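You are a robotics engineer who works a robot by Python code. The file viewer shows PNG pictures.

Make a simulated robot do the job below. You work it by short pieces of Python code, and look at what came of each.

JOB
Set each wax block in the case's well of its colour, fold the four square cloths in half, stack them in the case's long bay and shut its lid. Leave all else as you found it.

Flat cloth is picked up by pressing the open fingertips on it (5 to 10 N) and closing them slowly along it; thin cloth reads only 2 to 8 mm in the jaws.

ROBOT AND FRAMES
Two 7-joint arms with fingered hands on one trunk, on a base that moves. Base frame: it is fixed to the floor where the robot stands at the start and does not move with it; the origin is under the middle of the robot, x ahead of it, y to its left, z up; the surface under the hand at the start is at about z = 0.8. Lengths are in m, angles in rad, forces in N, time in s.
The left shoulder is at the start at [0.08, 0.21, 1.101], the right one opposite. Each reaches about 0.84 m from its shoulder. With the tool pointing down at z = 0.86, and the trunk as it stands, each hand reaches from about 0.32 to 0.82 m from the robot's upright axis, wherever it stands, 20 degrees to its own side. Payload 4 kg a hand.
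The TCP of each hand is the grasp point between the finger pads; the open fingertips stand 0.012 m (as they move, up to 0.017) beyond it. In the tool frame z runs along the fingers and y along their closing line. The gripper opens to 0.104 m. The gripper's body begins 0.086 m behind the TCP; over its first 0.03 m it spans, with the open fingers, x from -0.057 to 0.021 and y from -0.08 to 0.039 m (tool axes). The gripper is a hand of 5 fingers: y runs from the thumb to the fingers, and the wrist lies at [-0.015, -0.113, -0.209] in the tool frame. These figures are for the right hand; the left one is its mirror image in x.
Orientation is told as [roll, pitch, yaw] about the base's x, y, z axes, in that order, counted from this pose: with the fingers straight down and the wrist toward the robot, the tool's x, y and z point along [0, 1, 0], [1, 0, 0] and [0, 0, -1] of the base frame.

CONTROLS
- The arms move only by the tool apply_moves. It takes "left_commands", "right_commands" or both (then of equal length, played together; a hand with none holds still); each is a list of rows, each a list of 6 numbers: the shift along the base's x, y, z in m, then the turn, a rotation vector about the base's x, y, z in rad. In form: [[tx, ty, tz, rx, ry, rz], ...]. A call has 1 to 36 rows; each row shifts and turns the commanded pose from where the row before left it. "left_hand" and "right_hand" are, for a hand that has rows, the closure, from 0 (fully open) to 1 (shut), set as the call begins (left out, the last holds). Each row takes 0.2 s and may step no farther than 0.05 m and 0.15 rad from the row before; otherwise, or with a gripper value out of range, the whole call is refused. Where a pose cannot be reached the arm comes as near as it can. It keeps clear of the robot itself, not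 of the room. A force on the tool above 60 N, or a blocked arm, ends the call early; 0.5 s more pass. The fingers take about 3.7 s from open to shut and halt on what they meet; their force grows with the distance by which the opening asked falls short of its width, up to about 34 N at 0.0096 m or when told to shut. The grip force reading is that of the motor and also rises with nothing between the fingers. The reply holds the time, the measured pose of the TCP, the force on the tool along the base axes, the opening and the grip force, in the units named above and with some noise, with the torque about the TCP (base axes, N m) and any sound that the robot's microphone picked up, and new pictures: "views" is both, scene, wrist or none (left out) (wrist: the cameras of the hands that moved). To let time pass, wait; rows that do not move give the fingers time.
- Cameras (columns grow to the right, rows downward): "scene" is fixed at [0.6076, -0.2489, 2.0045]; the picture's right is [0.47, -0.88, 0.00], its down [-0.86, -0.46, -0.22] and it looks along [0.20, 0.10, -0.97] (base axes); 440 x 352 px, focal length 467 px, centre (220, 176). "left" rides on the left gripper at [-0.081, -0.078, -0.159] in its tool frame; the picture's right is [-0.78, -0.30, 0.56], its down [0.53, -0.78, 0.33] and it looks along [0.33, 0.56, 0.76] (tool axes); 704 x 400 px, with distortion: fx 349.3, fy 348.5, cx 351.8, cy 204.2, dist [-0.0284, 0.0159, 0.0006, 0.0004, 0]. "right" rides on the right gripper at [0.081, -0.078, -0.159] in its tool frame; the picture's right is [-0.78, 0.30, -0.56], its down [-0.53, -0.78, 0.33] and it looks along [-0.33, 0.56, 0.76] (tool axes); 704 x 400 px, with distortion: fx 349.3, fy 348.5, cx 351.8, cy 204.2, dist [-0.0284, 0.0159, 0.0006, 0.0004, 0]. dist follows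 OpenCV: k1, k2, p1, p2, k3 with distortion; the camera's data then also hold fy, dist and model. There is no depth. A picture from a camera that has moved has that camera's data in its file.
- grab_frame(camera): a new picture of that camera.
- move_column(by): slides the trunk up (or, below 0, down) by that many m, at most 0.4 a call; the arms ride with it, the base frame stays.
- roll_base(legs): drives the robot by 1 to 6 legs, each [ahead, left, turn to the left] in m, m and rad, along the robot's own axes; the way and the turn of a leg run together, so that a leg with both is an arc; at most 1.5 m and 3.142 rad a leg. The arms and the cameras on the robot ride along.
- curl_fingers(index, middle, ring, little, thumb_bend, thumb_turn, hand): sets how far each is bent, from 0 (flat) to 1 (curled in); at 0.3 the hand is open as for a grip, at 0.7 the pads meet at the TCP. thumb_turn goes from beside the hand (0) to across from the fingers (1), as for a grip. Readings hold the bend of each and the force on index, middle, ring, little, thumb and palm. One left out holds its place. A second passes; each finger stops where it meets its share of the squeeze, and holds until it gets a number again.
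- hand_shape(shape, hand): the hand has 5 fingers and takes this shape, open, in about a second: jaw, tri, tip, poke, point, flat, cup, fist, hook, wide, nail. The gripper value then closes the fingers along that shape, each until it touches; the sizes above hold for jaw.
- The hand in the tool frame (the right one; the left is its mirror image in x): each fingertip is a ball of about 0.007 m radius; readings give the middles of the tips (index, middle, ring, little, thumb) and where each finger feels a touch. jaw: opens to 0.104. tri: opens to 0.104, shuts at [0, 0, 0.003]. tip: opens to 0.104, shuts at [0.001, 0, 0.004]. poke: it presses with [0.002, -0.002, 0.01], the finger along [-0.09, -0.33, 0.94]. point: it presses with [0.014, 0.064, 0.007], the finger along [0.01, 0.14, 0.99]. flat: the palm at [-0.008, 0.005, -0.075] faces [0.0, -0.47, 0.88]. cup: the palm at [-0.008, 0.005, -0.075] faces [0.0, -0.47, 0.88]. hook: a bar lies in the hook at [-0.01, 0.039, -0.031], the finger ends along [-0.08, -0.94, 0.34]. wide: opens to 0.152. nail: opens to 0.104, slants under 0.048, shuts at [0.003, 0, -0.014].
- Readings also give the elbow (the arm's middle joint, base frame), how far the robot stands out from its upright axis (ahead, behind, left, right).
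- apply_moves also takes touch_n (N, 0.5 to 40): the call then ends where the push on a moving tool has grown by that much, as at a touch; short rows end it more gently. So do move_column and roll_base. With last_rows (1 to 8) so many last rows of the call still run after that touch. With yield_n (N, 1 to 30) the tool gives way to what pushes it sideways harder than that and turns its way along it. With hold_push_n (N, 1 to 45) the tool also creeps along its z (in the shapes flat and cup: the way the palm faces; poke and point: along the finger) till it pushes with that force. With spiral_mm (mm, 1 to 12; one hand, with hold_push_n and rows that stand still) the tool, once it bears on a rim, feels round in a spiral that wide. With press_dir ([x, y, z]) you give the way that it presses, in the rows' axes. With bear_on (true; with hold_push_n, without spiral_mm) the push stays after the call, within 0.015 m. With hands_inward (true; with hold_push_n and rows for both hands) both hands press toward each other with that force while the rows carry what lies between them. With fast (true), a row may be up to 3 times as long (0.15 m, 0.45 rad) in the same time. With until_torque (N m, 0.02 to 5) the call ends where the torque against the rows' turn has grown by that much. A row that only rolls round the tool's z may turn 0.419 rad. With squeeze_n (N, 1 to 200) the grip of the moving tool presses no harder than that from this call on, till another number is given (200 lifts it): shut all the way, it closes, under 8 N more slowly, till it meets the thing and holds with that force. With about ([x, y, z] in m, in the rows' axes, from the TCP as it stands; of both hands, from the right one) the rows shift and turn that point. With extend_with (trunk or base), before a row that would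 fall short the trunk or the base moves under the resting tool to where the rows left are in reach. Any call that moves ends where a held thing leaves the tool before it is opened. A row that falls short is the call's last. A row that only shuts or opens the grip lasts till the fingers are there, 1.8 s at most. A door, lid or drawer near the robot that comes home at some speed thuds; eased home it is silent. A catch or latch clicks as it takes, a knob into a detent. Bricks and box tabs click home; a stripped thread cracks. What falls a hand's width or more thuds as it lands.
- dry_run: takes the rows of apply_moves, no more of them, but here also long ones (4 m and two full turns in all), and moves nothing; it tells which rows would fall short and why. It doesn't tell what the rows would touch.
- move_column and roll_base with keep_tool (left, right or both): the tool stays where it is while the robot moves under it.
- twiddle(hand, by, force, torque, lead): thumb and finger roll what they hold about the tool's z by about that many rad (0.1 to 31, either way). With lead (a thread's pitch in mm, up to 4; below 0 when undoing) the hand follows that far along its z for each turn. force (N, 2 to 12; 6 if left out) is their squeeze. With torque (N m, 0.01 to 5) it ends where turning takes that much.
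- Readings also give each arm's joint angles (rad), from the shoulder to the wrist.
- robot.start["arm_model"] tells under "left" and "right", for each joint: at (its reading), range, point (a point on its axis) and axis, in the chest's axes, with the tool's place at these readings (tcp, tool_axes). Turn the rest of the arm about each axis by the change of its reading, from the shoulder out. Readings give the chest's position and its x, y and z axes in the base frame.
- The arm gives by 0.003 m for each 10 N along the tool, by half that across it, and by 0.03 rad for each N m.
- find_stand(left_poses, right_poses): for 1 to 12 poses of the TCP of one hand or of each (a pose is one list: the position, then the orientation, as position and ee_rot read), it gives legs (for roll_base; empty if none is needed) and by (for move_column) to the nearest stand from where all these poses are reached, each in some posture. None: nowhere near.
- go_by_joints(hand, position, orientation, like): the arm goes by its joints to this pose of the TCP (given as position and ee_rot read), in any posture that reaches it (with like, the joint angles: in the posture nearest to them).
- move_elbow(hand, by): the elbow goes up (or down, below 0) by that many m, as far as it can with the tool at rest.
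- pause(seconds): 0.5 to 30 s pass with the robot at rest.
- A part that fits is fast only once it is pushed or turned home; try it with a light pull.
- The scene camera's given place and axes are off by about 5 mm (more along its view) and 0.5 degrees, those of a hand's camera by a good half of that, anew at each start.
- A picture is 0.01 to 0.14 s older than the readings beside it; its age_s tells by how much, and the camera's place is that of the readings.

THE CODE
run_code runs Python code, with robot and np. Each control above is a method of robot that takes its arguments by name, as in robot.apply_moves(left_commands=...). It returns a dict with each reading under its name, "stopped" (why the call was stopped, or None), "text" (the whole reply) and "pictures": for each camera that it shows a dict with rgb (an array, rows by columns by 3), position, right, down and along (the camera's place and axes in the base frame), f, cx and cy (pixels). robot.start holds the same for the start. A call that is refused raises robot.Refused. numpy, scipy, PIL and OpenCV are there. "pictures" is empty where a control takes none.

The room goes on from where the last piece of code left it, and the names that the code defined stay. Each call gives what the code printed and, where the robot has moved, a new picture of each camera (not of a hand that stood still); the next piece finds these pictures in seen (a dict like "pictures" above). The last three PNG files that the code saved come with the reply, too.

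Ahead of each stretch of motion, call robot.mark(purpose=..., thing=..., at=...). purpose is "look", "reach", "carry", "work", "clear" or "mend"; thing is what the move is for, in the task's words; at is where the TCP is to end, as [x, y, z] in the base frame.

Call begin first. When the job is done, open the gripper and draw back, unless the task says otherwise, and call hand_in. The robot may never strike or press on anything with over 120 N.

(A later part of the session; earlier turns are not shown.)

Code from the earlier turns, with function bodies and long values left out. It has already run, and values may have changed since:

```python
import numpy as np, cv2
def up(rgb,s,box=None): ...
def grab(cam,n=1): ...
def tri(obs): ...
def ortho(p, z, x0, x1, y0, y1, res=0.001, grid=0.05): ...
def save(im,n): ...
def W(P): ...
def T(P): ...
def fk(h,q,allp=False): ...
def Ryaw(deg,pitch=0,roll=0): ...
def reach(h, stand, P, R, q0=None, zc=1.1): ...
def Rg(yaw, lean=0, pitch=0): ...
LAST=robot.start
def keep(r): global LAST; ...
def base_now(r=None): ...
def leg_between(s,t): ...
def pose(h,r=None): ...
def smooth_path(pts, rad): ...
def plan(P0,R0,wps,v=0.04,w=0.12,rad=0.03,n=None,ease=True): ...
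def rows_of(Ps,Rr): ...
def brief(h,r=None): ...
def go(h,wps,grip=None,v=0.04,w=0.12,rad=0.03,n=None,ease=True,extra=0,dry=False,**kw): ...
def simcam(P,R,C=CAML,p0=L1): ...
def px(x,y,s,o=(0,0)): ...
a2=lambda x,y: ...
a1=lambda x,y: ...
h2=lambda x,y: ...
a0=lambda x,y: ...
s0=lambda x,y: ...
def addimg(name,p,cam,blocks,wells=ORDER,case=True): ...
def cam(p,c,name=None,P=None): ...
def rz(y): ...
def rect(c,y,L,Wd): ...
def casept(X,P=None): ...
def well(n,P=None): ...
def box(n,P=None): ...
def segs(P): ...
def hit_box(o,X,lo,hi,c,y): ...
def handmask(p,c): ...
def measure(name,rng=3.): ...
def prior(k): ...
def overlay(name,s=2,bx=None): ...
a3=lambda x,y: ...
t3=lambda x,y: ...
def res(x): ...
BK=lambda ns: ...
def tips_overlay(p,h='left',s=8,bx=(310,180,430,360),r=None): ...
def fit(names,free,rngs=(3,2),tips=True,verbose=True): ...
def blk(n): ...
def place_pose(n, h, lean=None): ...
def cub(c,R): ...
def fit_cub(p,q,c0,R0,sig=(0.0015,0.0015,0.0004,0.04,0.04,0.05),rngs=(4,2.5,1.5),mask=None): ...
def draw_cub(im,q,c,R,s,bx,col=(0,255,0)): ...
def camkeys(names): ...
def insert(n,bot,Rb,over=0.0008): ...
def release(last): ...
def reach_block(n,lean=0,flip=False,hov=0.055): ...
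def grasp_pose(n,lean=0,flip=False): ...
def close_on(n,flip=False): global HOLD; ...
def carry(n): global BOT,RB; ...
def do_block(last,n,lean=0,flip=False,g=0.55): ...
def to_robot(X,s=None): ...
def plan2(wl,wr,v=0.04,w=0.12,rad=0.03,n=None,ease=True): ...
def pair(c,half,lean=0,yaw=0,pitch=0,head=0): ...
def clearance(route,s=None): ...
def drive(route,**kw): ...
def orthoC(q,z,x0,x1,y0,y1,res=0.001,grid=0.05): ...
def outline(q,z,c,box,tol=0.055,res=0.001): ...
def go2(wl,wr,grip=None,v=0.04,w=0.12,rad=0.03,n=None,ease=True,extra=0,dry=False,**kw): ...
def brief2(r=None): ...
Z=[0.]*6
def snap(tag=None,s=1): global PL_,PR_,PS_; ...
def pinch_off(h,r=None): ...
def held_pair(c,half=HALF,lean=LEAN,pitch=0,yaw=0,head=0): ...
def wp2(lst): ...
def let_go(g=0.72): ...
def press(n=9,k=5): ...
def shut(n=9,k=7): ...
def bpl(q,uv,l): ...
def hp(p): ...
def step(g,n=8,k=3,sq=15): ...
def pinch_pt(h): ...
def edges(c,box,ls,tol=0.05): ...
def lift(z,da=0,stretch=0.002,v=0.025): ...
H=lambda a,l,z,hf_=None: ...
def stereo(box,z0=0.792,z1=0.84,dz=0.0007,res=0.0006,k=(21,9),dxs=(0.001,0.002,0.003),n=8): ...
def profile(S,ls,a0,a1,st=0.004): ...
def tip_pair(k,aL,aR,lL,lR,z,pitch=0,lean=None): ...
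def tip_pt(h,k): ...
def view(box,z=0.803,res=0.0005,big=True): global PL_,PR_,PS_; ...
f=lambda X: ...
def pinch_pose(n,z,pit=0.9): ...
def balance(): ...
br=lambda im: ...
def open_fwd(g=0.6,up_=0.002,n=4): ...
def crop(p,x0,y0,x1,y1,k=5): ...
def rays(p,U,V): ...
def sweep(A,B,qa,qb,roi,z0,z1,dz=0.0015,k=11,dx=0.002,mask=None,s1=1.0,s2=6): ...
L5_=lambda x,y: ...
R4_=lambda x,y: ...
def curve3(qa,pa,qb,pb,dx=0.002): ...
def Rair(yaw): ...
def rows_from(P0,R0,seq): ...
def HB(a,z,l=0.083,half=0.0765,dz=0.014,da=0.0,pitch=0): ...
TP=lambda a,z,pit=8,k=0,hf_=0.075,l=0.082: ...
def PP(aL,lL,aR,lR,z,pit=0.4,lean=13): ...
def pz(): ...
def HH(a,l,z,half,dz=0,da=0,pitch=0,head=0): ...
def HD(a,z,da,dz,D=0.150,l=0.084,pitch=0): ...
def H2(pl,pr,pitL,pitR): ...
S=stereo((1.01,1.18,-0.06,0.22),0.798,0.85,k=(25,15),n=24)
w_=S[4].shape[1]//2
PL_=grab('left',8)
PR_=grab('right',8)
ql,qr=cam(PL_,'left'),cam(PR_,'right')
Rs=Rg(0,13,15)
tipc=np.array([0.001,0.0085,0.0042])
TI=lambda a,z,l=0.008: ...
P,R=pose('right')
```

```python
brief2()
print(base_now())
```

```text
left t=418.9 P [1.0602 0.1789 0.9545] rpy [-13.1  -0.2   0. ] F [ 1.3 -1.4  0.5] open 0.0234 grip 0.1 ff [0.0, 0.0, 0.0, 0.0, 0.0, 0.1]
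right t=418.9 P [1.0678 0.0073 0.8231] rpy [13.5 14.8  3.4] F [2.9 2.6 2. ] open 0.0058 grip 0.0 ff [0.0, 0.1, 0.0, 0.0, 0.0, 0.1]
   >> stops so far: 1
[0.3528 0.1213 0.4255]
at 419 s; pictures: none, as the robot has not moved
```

```python
Pp=pair([1.04,0.10,0.965],0.08,13)
robot.mark(purpose="clear",thing="grey cloth",at=W(Pp[1][0]).tolist())
P,R=pose('right'); PLn,RLn=pose('left')
wl=[(PLn+[0,0,0.002],None),(PLn+[-0.005,0,0.005],None),Pp[0]]
wr=[(P+[0,0,0.03],None),(P+[-0.003,0.003,0.08],None),Pp[1]]
go2(wl,wr,v=0.03,left_hand=0.7,right_hand=0.9)
view((0.99,1.20,-0.08,0.25),0.812)
```

```text
left t=421.2 P [1.0401 0.1803 0.9646] rpy [-13.1  -0.2   0. ] F [-0.3 -0.9  0.7] open 0.0294 grip 0.0 ff [0.0, 0.0, 0.1, 0.0, 0.0, 0.1]
right t=421.2 P [1.0401 0.0199 0.9649] rpy [12.9  0.3  0.1] F [0.6 0.7 0.9] open 0.0109 grip 0.1 ff [0.0, 0.0, 0.0, 0.0, 0.1, 0.0]
   >> stops so far: 1
at 421 s; pictures: scene, right, left, a.png, c.png
```

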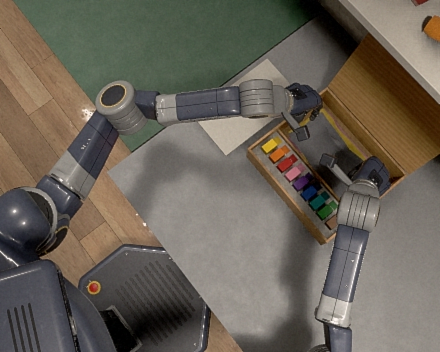

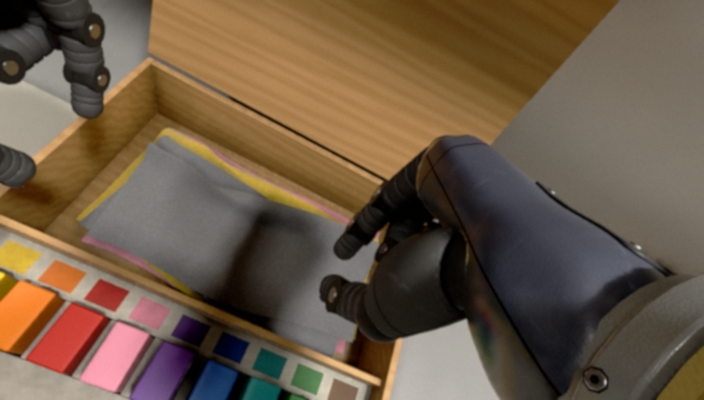

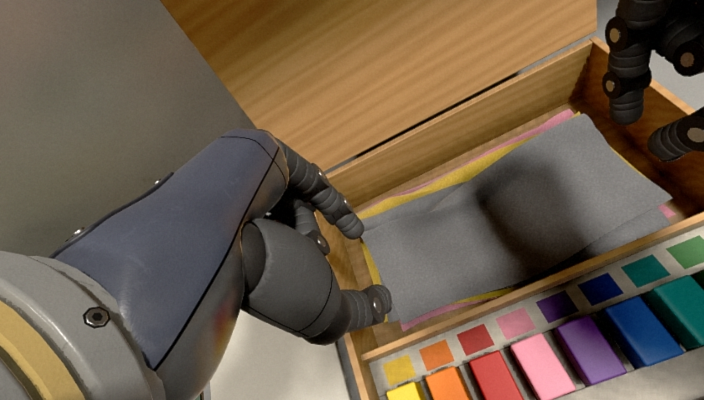

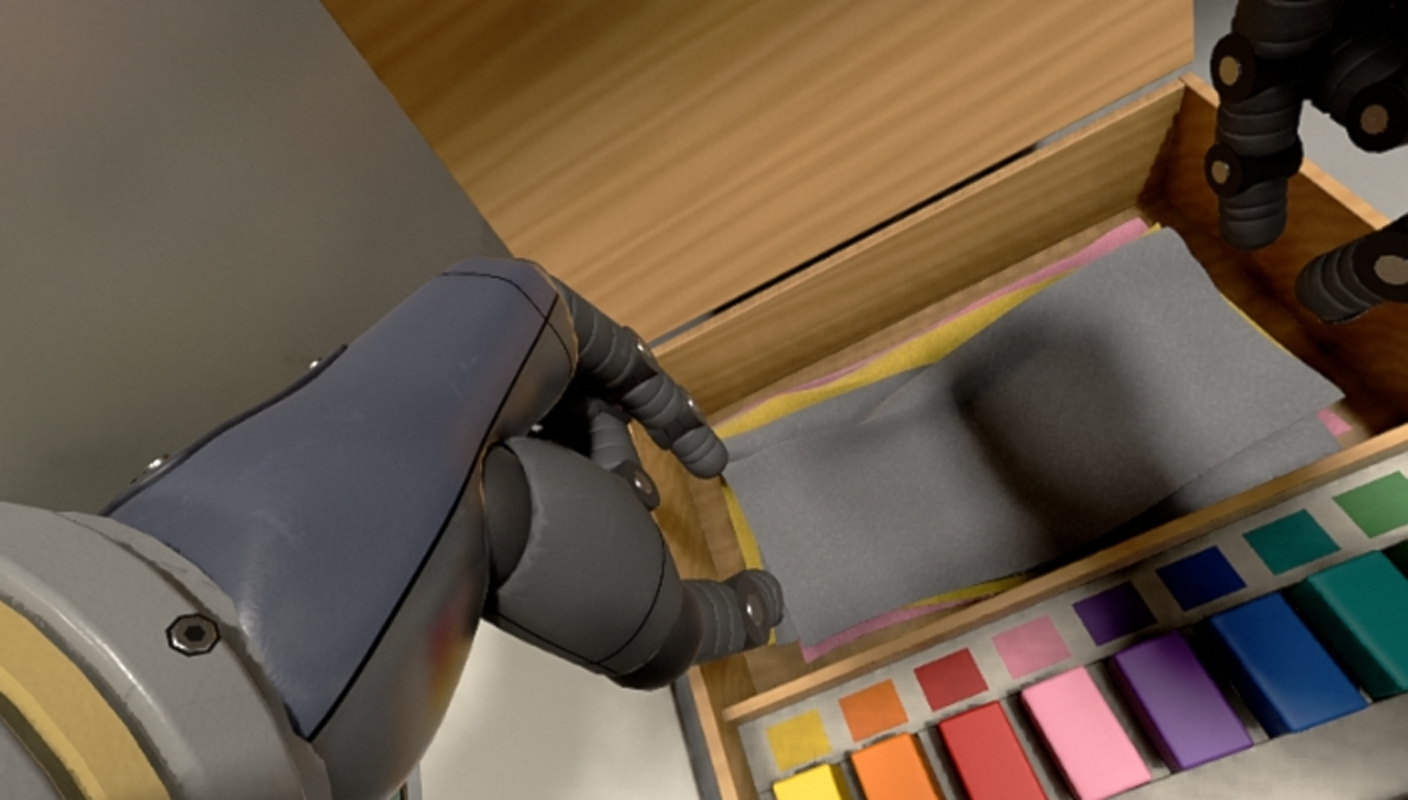

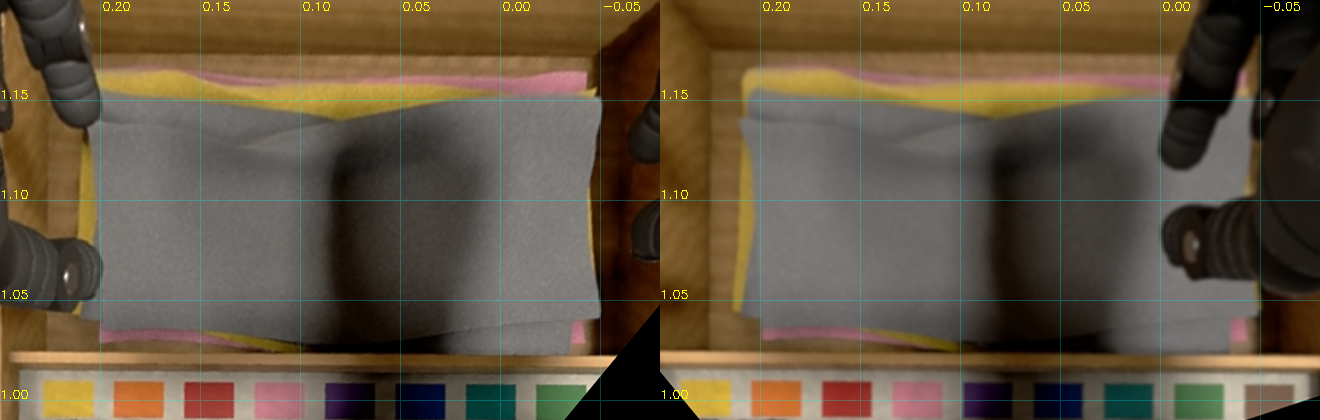

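```python
robot.mark(purpose="reach",thing="white cloth",at=W([1.135,0.902,0.815]).tolist())
route=[(0.305,0.26,0),(0.315,0.76,0),(0.44,0.922,0)]
print(clearance(route))
drive(route); brief2()
view((0.99,1.20,0.74,1.06),0.803)
```

```text
0.04780000448226929
clearance 0.048
t 427.0 base [ 0.446   0.9286 -0.0329] None
left t=427.0 P [1.1307 0.9847 0.965 ] rpy [-13.    0.3  -0.3] F [ 0.  -1.8  2.3] open 0.0294 grip 0.0 ff [0.1, 0.0, 0.0, 0.1, 0.1, 0.0]
right t=427.0 P [1.1301 0.8247 0.9647] rpy [12.9  0.3 -0.1] F [2.8 1.2 2.5] open 0.0109 grip 0.1 ff [0.0, 0.1, 0.0, 0.0, 0.1, 0.1]
   >> stops so far: 1
at 427 s; pictures: scene, right, left, a.png, c.png
```

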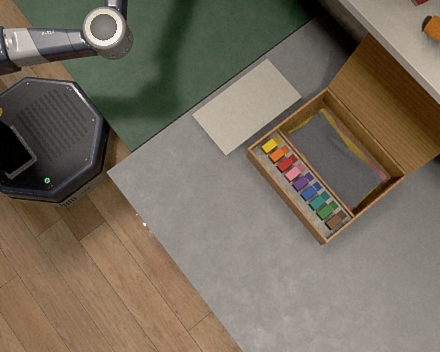

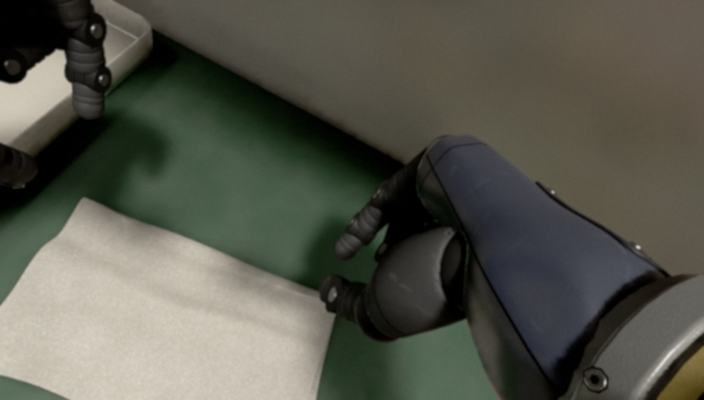

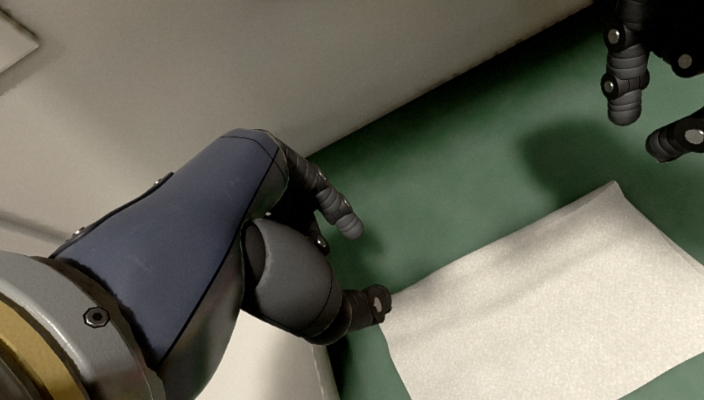

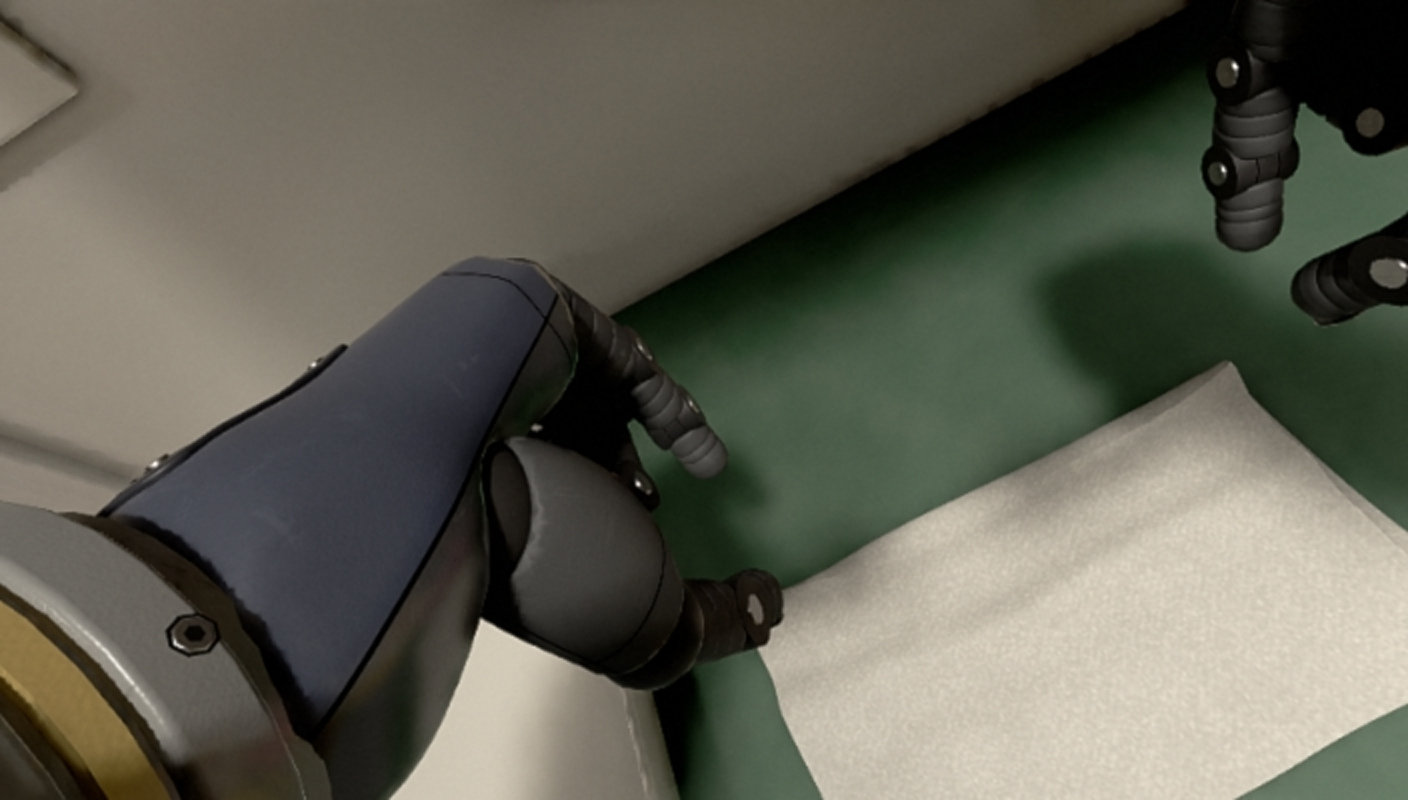

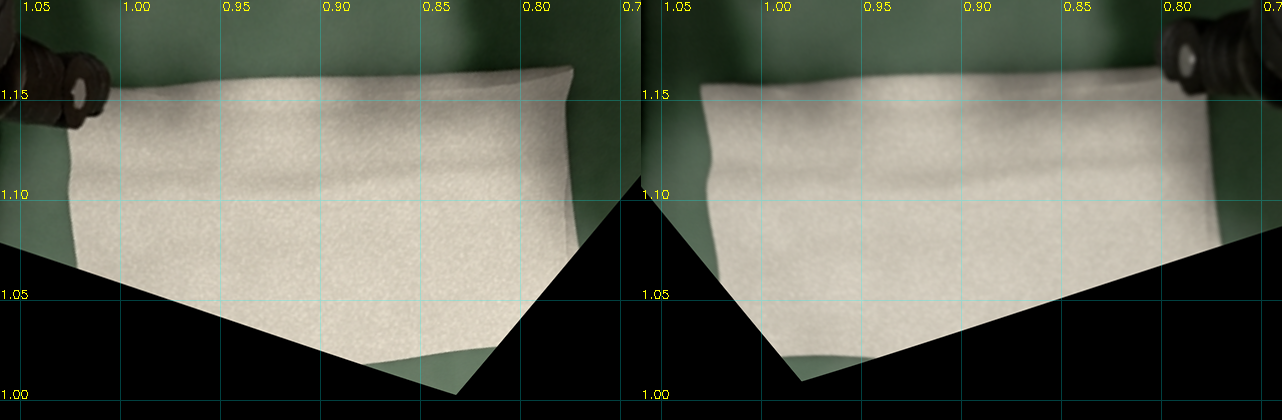

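```python
S=stereo((1.04,1.19,0.76,1.04),0.792,0.83)
save(up(S[4],1),'b.png')
profile(S,[1.01,0.995,0.98,0.965,0.94,0.90,0.86,0.84,0.825,0.81,0.79],1.08,1.175,0.004)
for h in ['left','right']: print(h, np.round(LAST[h+'_fingertips'],4).tolist())
```

```text
stereo (np.float32(0.7917064), 0.001)
a    1080 1084 1088 1092 1096 1100 1104 1108 1112 1116 1120 1124 1128 1132 1136 1140 1144 1148 1152 1156 1160 1164 1168 1172
1.01    8    8    8   10   10   27   10   10    9    7    6    5    6    6    .    .    .    .    .   32    6   -5    7    1
0.99    6    6    7    9   10    9    8    8    8    6    5    5    5    6    5    8   31   15    2   20    9   -2   10   -5
0.98    5    6    6    6    8    8    9    8    7    4    4    5    6    6    5    5   33   22   33   26   13    2   -5   -4
0.96    4    4    6    6    6    8    9    8    7    5    6    3    5    4    4    7   11   33   33   29   17    6   -4   31
0.94    5    5    5    6    7    8    8    7    6    6    6    3    4    5    6    8   12   31   15    8   24   12    2   -5
0.90    3    4    4    5    6    9   10   10    6    6    4    3    4    3    6    8    9   33   22   12    1   15    5   -5
0.86    5    3    5    5    5    7    8    9    9    6    6    3    0    1    1   33    8   33   27   25   29   16    6   -5
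0.84    6    4    3    4    3    6    8    9   10    8    6    5    8    6    3   10    6    7   31   19    6   -5    8   16
0.82    5    4    4    4    6    6    7    9   10    8    6    6    7   -2    8    .   33   21   32   21    8    3   13    0
0.81    5    5    3    3    6    6    8    9    8    9    6    6    5    2    1    7   19   25   12   -2   22    7   13    2
0.79    6   27    6    7    7    4    5   20   19   10    7    7   17   16   15   14   17    .    .    .    .    .    .    .
left [[0.0002, 0.021, 0.004], [0.0091, -0.0035, -0.0468], [0.0246, -0.008, -0.0559], [0.0365, -0.0075, -0.0618], [0.0006, -0.024, 0.0026]]
right [[0.0009, 0.0122, 0.0038], [-0.0087, -0.0037, -0.0476], [-0.0249, -0.007, -0.0551], [-0.0354, -0.0079, -0.0621], [-0.001, -0.0134, 0.0036]]
at 427 s; pictures: b.png
```

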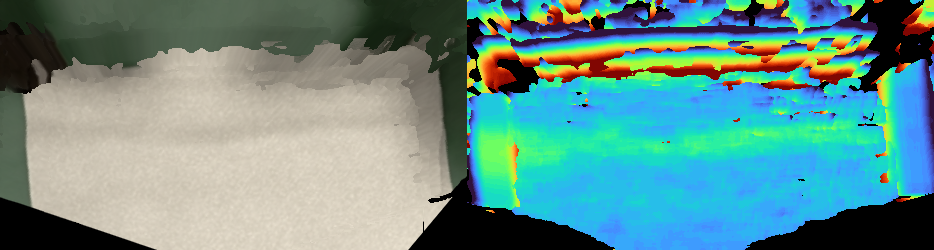

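```python
tg=PP(1.136,0.980,1.143,0.825,0.8128)
robot.mark(purpose="reach",thing="white cloth",at=W(tg[1][0]).tolist())
wl,wr=wp2([PP(1.136,0.980,1.143,0.825,0.832)])
go2(wl,wr,grip=0.585,v=0.03)
for h in ['left','right']: print(h, tip_pt(h,0).round(4), tip_pt(h,4).round(4), T(np.array(LAST[h+'_elbow'])).round(3))
view((1.06,1.20,0.75,1.05),0.806)
S=stereo((1.08,1.18,0.77,1.03),0.792,0.825)
save(S[4],'b.png')
profile(S,[0.96,0.94,0.92,0.90,0.88,0.86,0.845],1.09,1.172,0.003)
```

```text
left t=428.6 P [1.1359 0.9799 0.8314] rpy [-13.2   0.3   2.5] F [ 0.5 -2.3  1.1] open 0.0406 grip 0.1 ff [0.0, 0.0, 0.0, 0.0, 0.0, 0.0]
right t=428.6 P [1.1426 0.8249 0.8316] rpy [13.   0.8  2.6] F [-0.  -0.2  2.4] open 0.0426 grip 0.0 ff [0.0, 0.1, 0.1, 0.0, 0.1, 0.1]
   >> stops so far: 1
left [1.164  0.9796 0.8274] [1.1071 0.9777 0.8286] [0.795 1.237 1.002]
right [1.1709 0.827  0.8267] [1.1134 0.8237 0.8288] [0.789 0.581 1.043]
stereo (np.float32(0.70295703), 0.002)
a    1090 1093 1096 1099 1102 1105 1108 1111 1114 1117 1120 1123 1126 1129 1132 1135 1138 1141 1144 1147 1150 1153 1156 1159 1162 1165 1168 1171
0.96    4    6    7    8    8    8   20    8    6    6    5    3    3    3    3    3    4    6   28   28   12   12   12   14   10    5    0   -5
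0.94    4    6    6    8    8    8    7    6    3    1   -5    4    3    3    3    3    6    8   10   12   13   13   11   20   14    8    1   -4
0.92    4    6    6    8    8    8    7    6    4    3    3    3    3    3    3    3    5    7   10   12   13   13   13   10   15    7    3   -1
0.90    4    5    6    7    8    8    8    6    5    4    3    3    3    3    3    3    4    6    9   28   13   14   13   22    8    7    3   -1
0.88    3    4    5    6    8    8    8    8    6    6    4    3    3    3    3    3    3    5    7   12   14   15   13   11    8    7    3   -1
0.86    3    3    4    5    6    8    8    8    7    7    5    1   -2    2    3    3    3    4    6   28   25   15   15   24   17   11    3   -2
0.84    3    3    3    5    6    8    9   10    8    6    5    4    3    3    3    3    3    3    4    9   27   16   15   14   10   10    4   -1
at 429 s; pictures: scene, right, left, a.png, c.png, b.png
```

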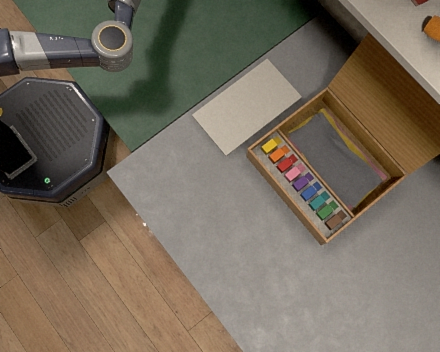

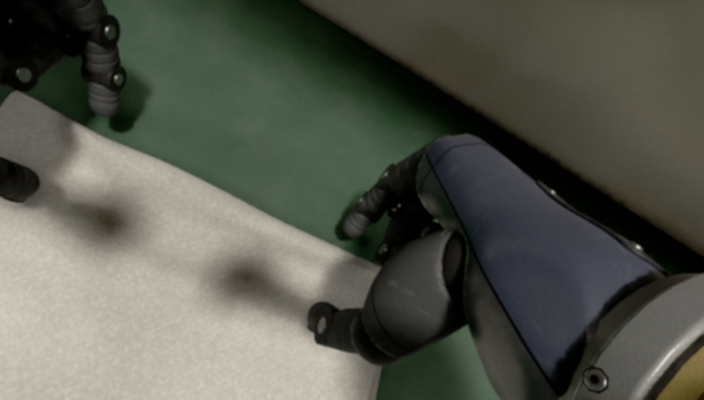

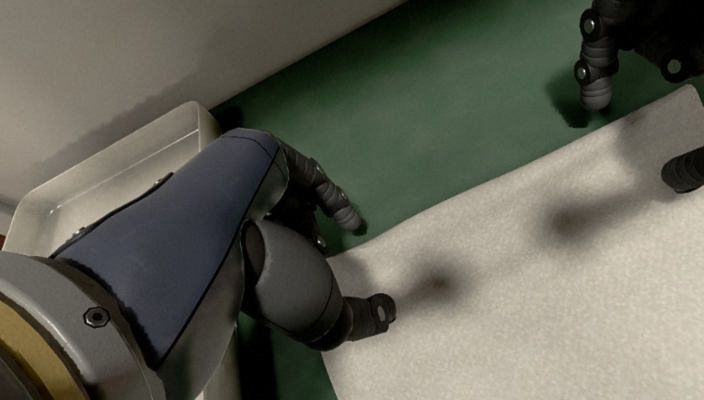

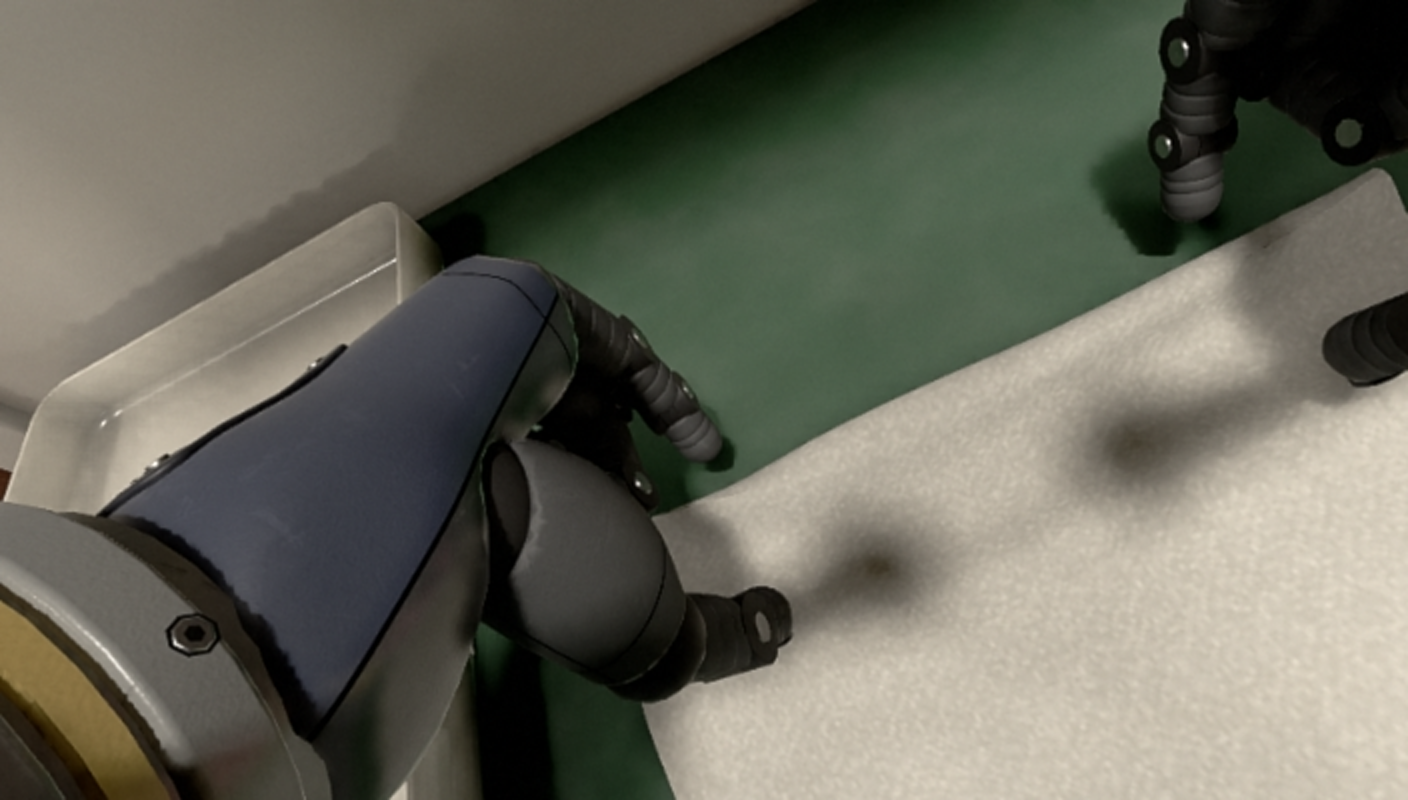

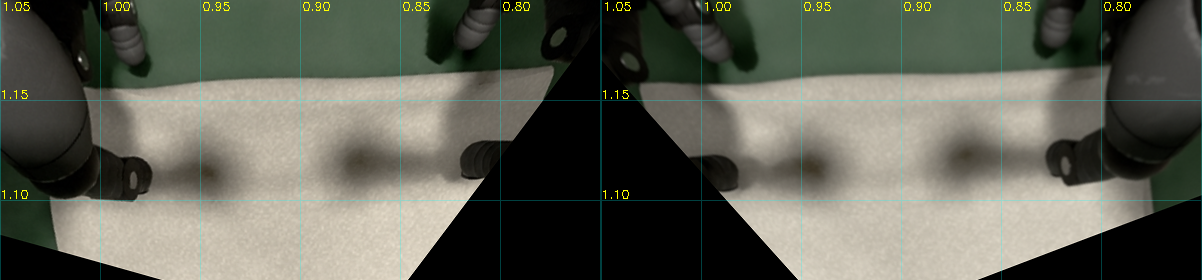

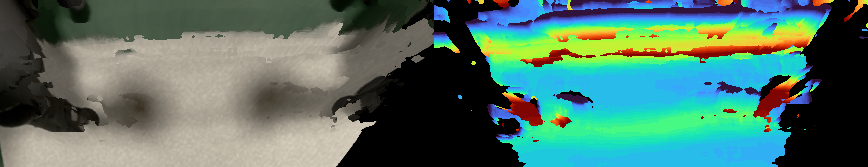

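```python
robot.mark(purpose="reach",thing="white cloth",at=W([1.145,0.825,0.8125]).tolist())
wl,wr=wp2([PP(1.1395,0.980,1.1455,0.825,0.8123)])
go2(wl,wr,grip=0.535,v=0.008,extra=1)
for h in ['left','right']: print(h, tip_pt(h,0).round(4), tip_pt(h,4).round(4))
view((1.06,1.20,0.75,1.05),0.806); pz()
```

```text
left t=429.6 P [1.1391 0.9804 0.8132] rpy [-12.9   0.7   2. ] F [ 0.6 -0.6  0.7] open 0.0467 grip 0.0 ff [0.0, 0.0, 0.1, 0.0, 0.0, 0.1]
right t=429.6 P [1.1463 0.8245 0.8128] rpy [13.   0.1  2.6] F [0.5 0.9 2. ] open 0.0477 grip 0.1 ff [0.2, 0.0, 0.0, 0.0, 0.1, 0.1]
   >> stops so far: 1
left [1.1693 0.9816 0.8087] [1.1075 0.9776 0.8103]
right [1.1776 0.8265 0.809 ] [1.1146 0.8238 0.8104]
at 430 s; pictures: scene, right, left, a.png, c.png, b.png
```

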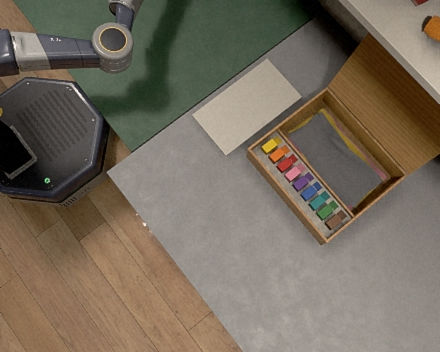

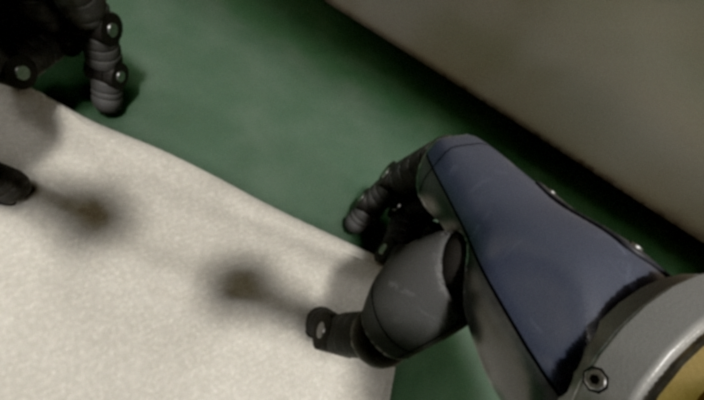

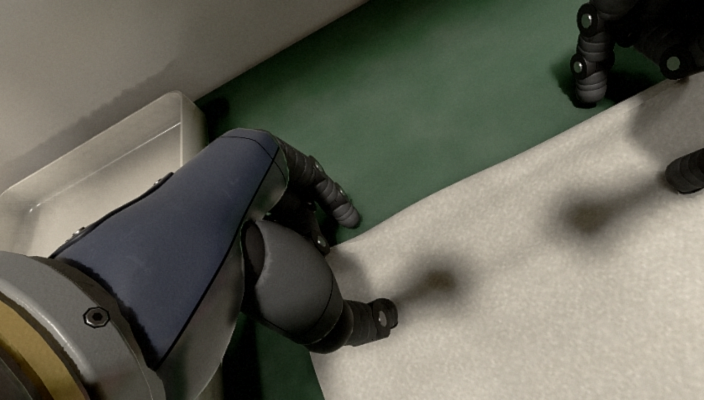

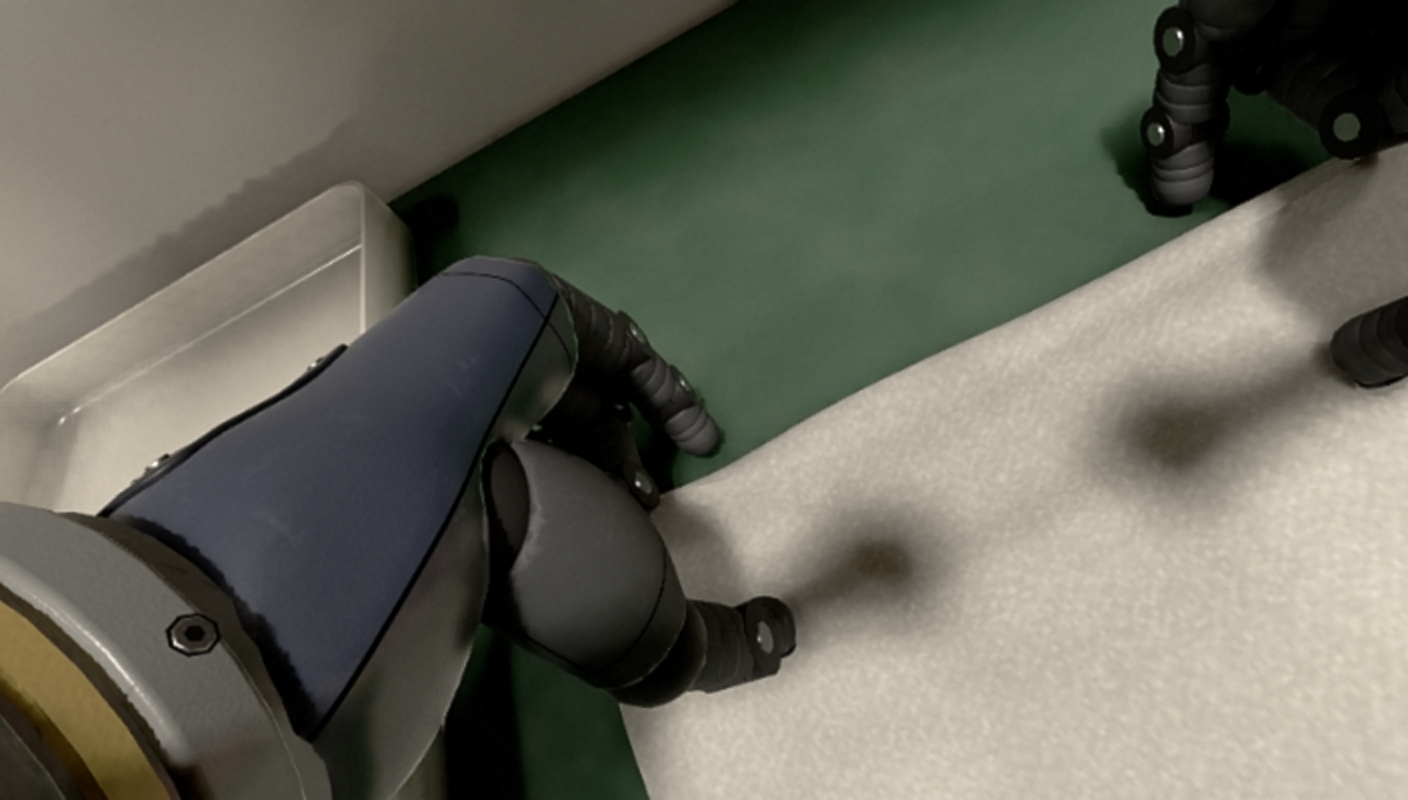

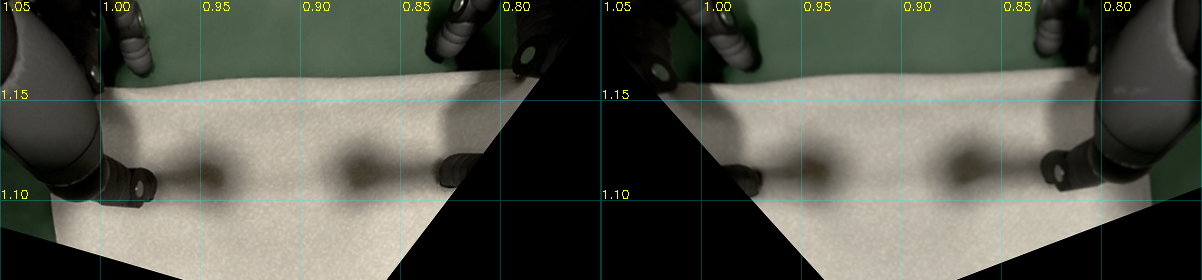

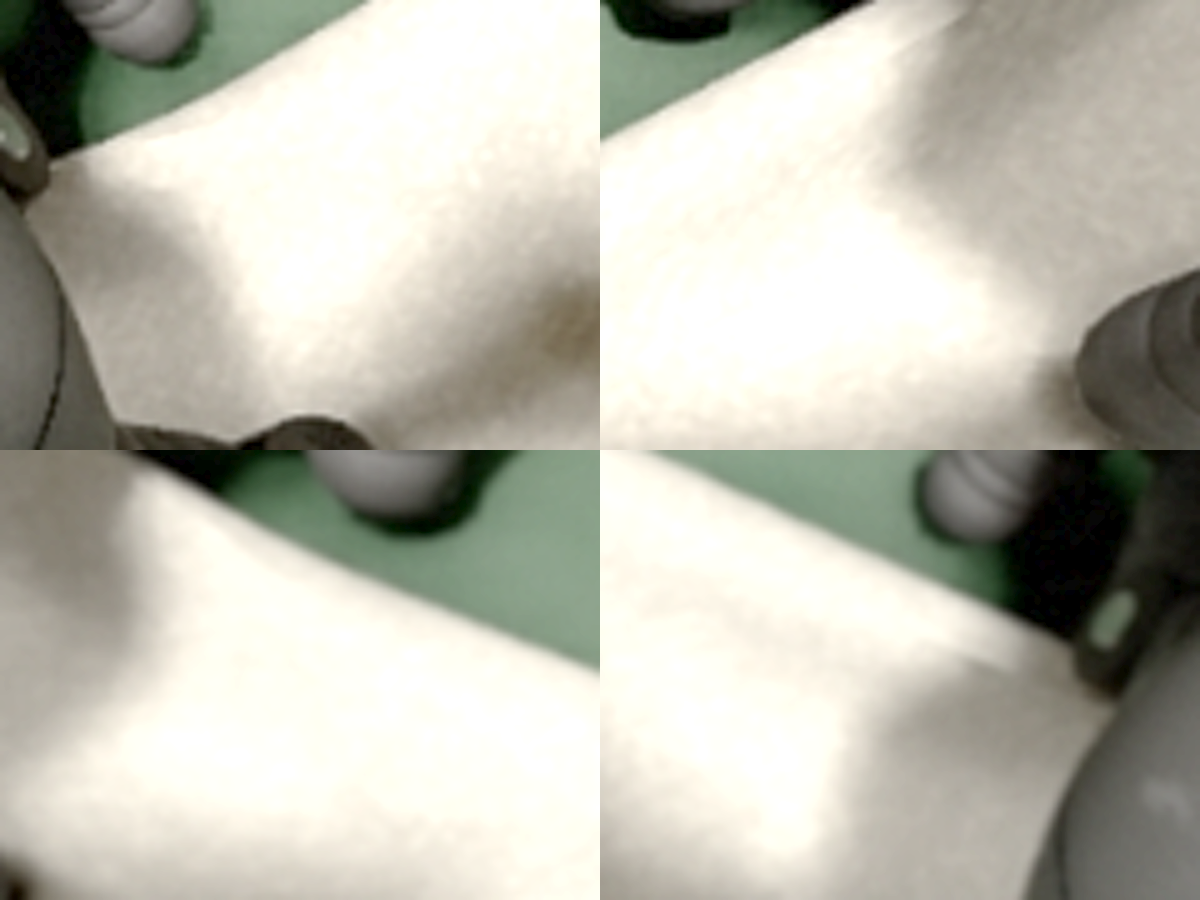

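```python
robot.mark(purpose="work",thing="white cloth",at=W([1.157,0.825,0.812]).tolist())
old=(ortho(cam(PL_,'left'),0.803,1.02,1.20,0.75,1.05,0.0005),ortho(cam(PR_,'right'),0.803,1.02,1.20,0.75,1.05,0.0005)); oldP=(PL_,PR_)
def rw(d): return [float(x) for x in np.r_[W(d),0,0,0]]
rows=[rw([0.0022,0,-0.001])]+[rw([0.0022,0,0])]*4
r=keep(robot.apply_moves(left_commands=rows,right_commands=rows,left_hand=0.76,right_hand=0.76,squeeze_n=15)); brief2()
for h in ['left','right']: print(h, tip_pt(h,0).round(4), tip_pt(h,4).round(4))
view((1.02,1.20,0.75,1.05),0.803)
new=np.hstack([ortho(cam(PL_,'left'),0.803,1.02,1.20,0.75,1.05,0.0005),ortho(cam(PR_,'right'),0.803,1.02,1.20,0.75,1.05,0.0005)])
save(np.vstack([np.hstack(old),new]),'c.png')
S=stereo((1.08,1.19,0.77,1.03),0.792,0.83)
save(S[4],'b.png')
profile(S,[0.96,0.94,0.92,0.90,0.88,0.86,0.845],1.09,1.18,0.003)
```

```text
left t=431.1 P [1.1509 0.9803 0.8115] rpy [-12.9   0.8   2. ] F [ 2.1 -2.7  1.4] open 0.0221 grip 8.4 ff [0.0, 0.1, 0.0, 0.0, 0.0, 0.0]
right t=431.1 P [1.1573 0.8257 0.8119] rpy [13.1  0.1  2.6] F [0.2 1.  1.8] open 0.0205 grip 6.1 ff [0.0, 0.0, 0.0, 0.0, 0.0, 0.0]
   >> stops so far: 1
left [1.1569 0.979  0.8119] [1.1425 0.9787 0.8126]
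right [1.1631 0.8275 0.8116] [1.1484 0.8259 0.812 ]
stereo (np.float32(0.6118583), 0.002)
a    1090 1093 1096 1099 1102 1105 1108 1111 1114 1117 1120 1123 1126 1129 1132 1135 1138 1141 1144 1147 1150 1153 1156 1159 1162 1165 1168 1171 1174 1177
0.96    .    4    5    5    5    5    4    4    4    4    5    6    6    8   17    .    .   12   12   12   20   17   15   14   13   10    8    2   -4   -5
0.94    4    4    3    3    3    3    3    3    5    7    9   17   19   18    .   13   10    8    6   33   31   24   26   25   22   16   10    6    0   -5
0.92    3    3    3    3    3    3    3    4    6    8   12   28   17   17   10    7    4    4    3    3    3    3   22   33   27   20   16   11    6    0
0.90    3    3    3    3    3    3    3    3    5    6    8   32   29   17   19   15    7    0    3    3    3    3    3   22   33   27   22   16   11    6
0.88    2    2    2    2    2    2    3    3    3    5    6    9   11   27   17   16   13    4    3    3    3    3   33   27   22   31   25   20   16   11
0.86    3    3    3    2    2    3    2    2    3    3   24   12   10   10   25   17   15   11    3    3    3    3    3   29   24   20   15    8   17   13
0.84    3    3    3    3    2    2    2    3    3    4    5    8    8    0   -5   12   11   10    5    3    3    3    3   24   20   17   15   13   12    9
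at 432 s; pictures: scene, right, left, a.png, c.png, b.png
```

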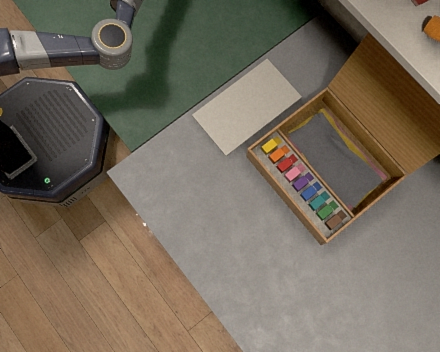

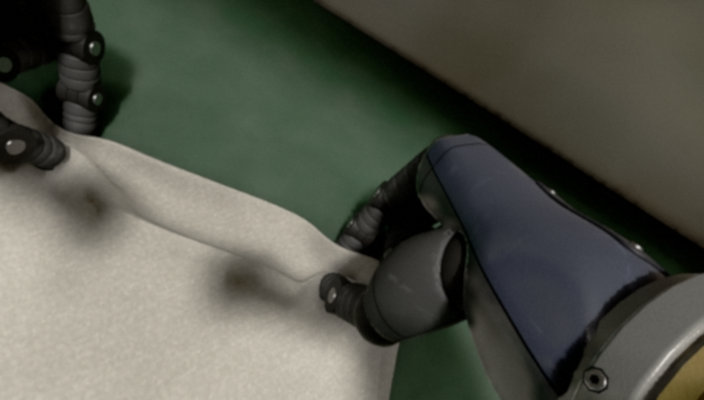

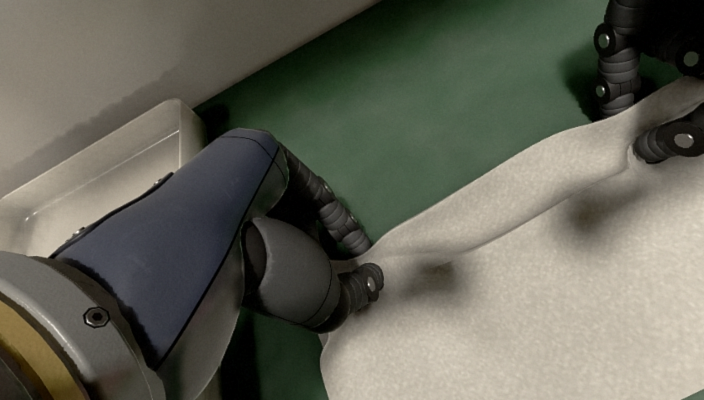

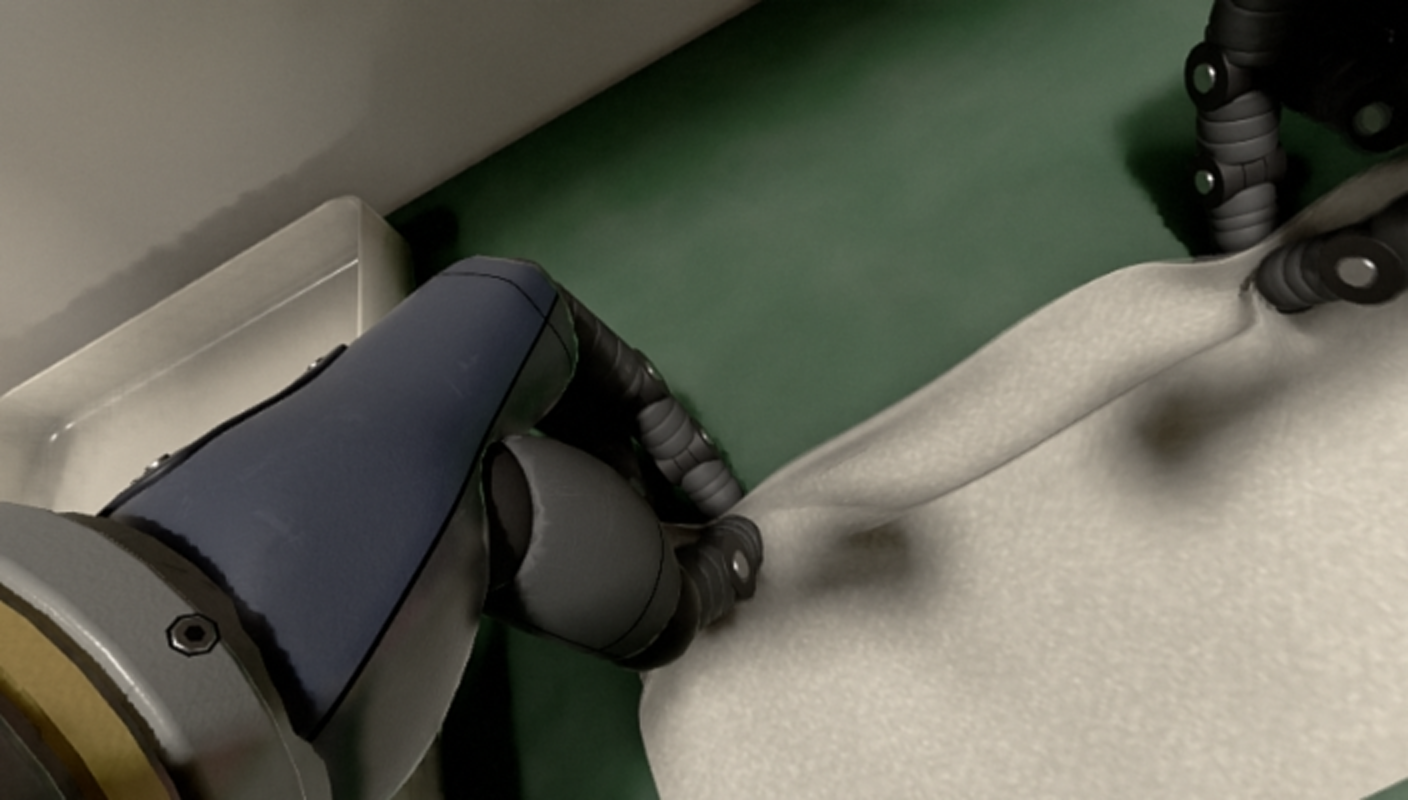

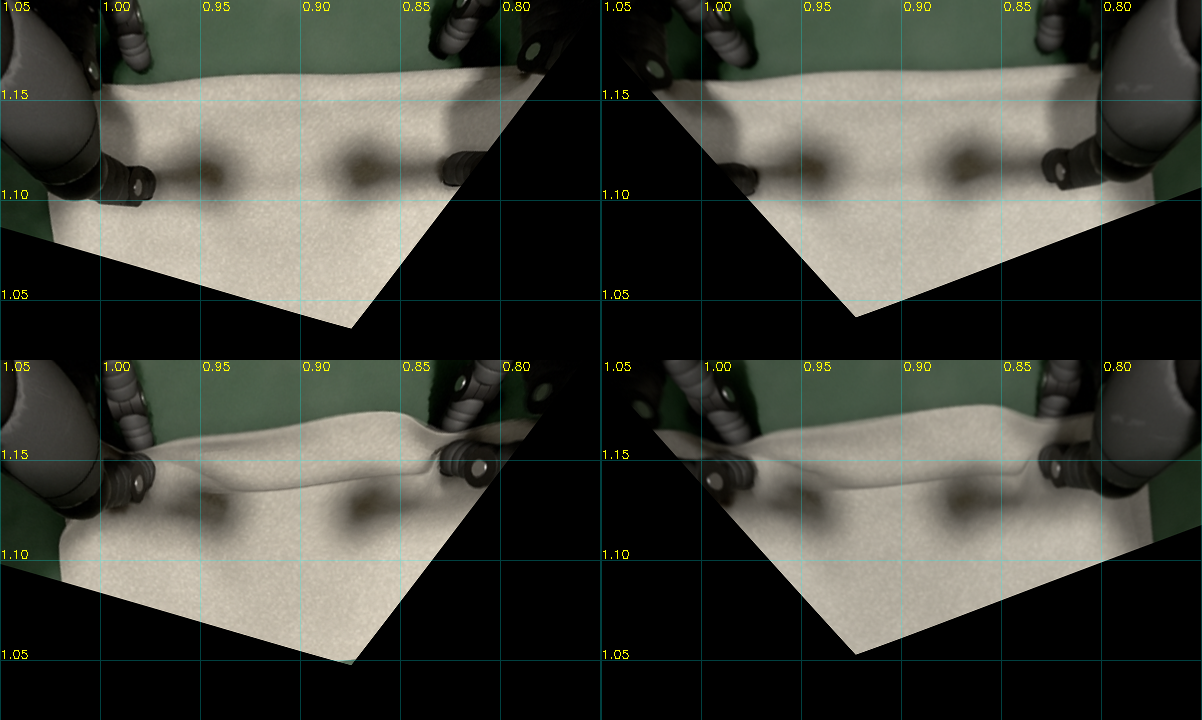

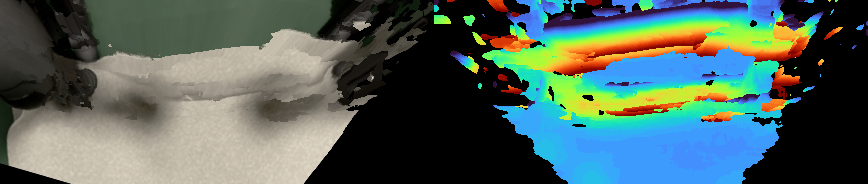

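```python
print(LAST['text'][:2500])
PL_=grab('left',8); PR_=grab('right',8)
A=np.hstack([crop(PL_,320,215,440,305),crop(PL_,584,90,704,180)]); B=np.hstack([crop(PR_,10,100,130,190),crop(PR_,280,215,400,305)]); save(np.vstack([A,B]),'b.png')
```

```text
time: 431.1
left_position: [1.4424, 0.4527, 0.8115]
left_ee_rot: [-0.225, 0.014, -0.366]
left_ft_force: [0.9, -3.3, 1.4]
left_ft_torque: [0.62, 0.29, 0.16]
left_opening: 0.0221
left_grip_force: 8.4
left_shape: tip
left_bend: [0.72, 0.95, 0.97, 0.98, 0.63, 1.0]
left_finger forces: [0.0, 0.1, 0.0, 0.0, 0.0, 0.0]
left_fingertips: [[-0.0016, 0.006, -0.0001], [0.0095, -0.004, -0.0499], [0.0251, -0.0069, -0.0585], [0.0361, -0.0077, -0.0639], [-0.0015, -0.0084, -0.0007]]
left_joint angles: [0.227, 1.241, -1.246, 0.892, 0.857, -0.979, 0.789]
left_elbow: [1.212, 0.813, 0.998]
right_position: [1.3879, 0.3079, 0.8119]
right_ee_rot: [0.229, 0.002, -0.356]
right_ft_force: [0.6, 0.8, 1.8]
right_ft_torque: [0.11, 0.19, 0.2]
right_opening: 0.0205
right_grip_force: 6.1
right_shape: tip
right_bend: [0.72, 0.96, 0.98, 0.99, 0.63, 1.0]
right_finger forces: [0.0, 0.0, 0.0, 0.0, 0.0, 0.0]
right_fingertips: [[0.0014, 0.0059, 0.0006], [-0.0091, -0.0039, -0.0508], [-0.0248, -0.0065, -0.0585], [-0.0365, -0.0065, -0.0657], [0.0006, -0.0088, 0.0001]]
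right_joint angles: [0.377, 1.344, -1.478, 0.892, 1.187, -0.833, 0.607]
right_elbow: [0.961, 0.238, 1.032]
left joints allow a turn about the tool's z of: [1.047, -1.047]
right joints allow a turn about the tool's z of: [1.222, -0.873]
trunk travel left (down, up): [-0.476, 0.364]
robot x, y, heading: [0.7734, 0.6805, -0.402]
stands out: [0.75, 0.27, 0.37, 0.4]
chest position: [0.7794, 0.6799, 1.1008]
chest axes: [[0.9207, -0.3904, -0.0037], [0.3904, 0.9207, 0.0], [0.0034, -0.0015, 1.0]]
stops so far: 1
at 432 s; pictures: b.png
```

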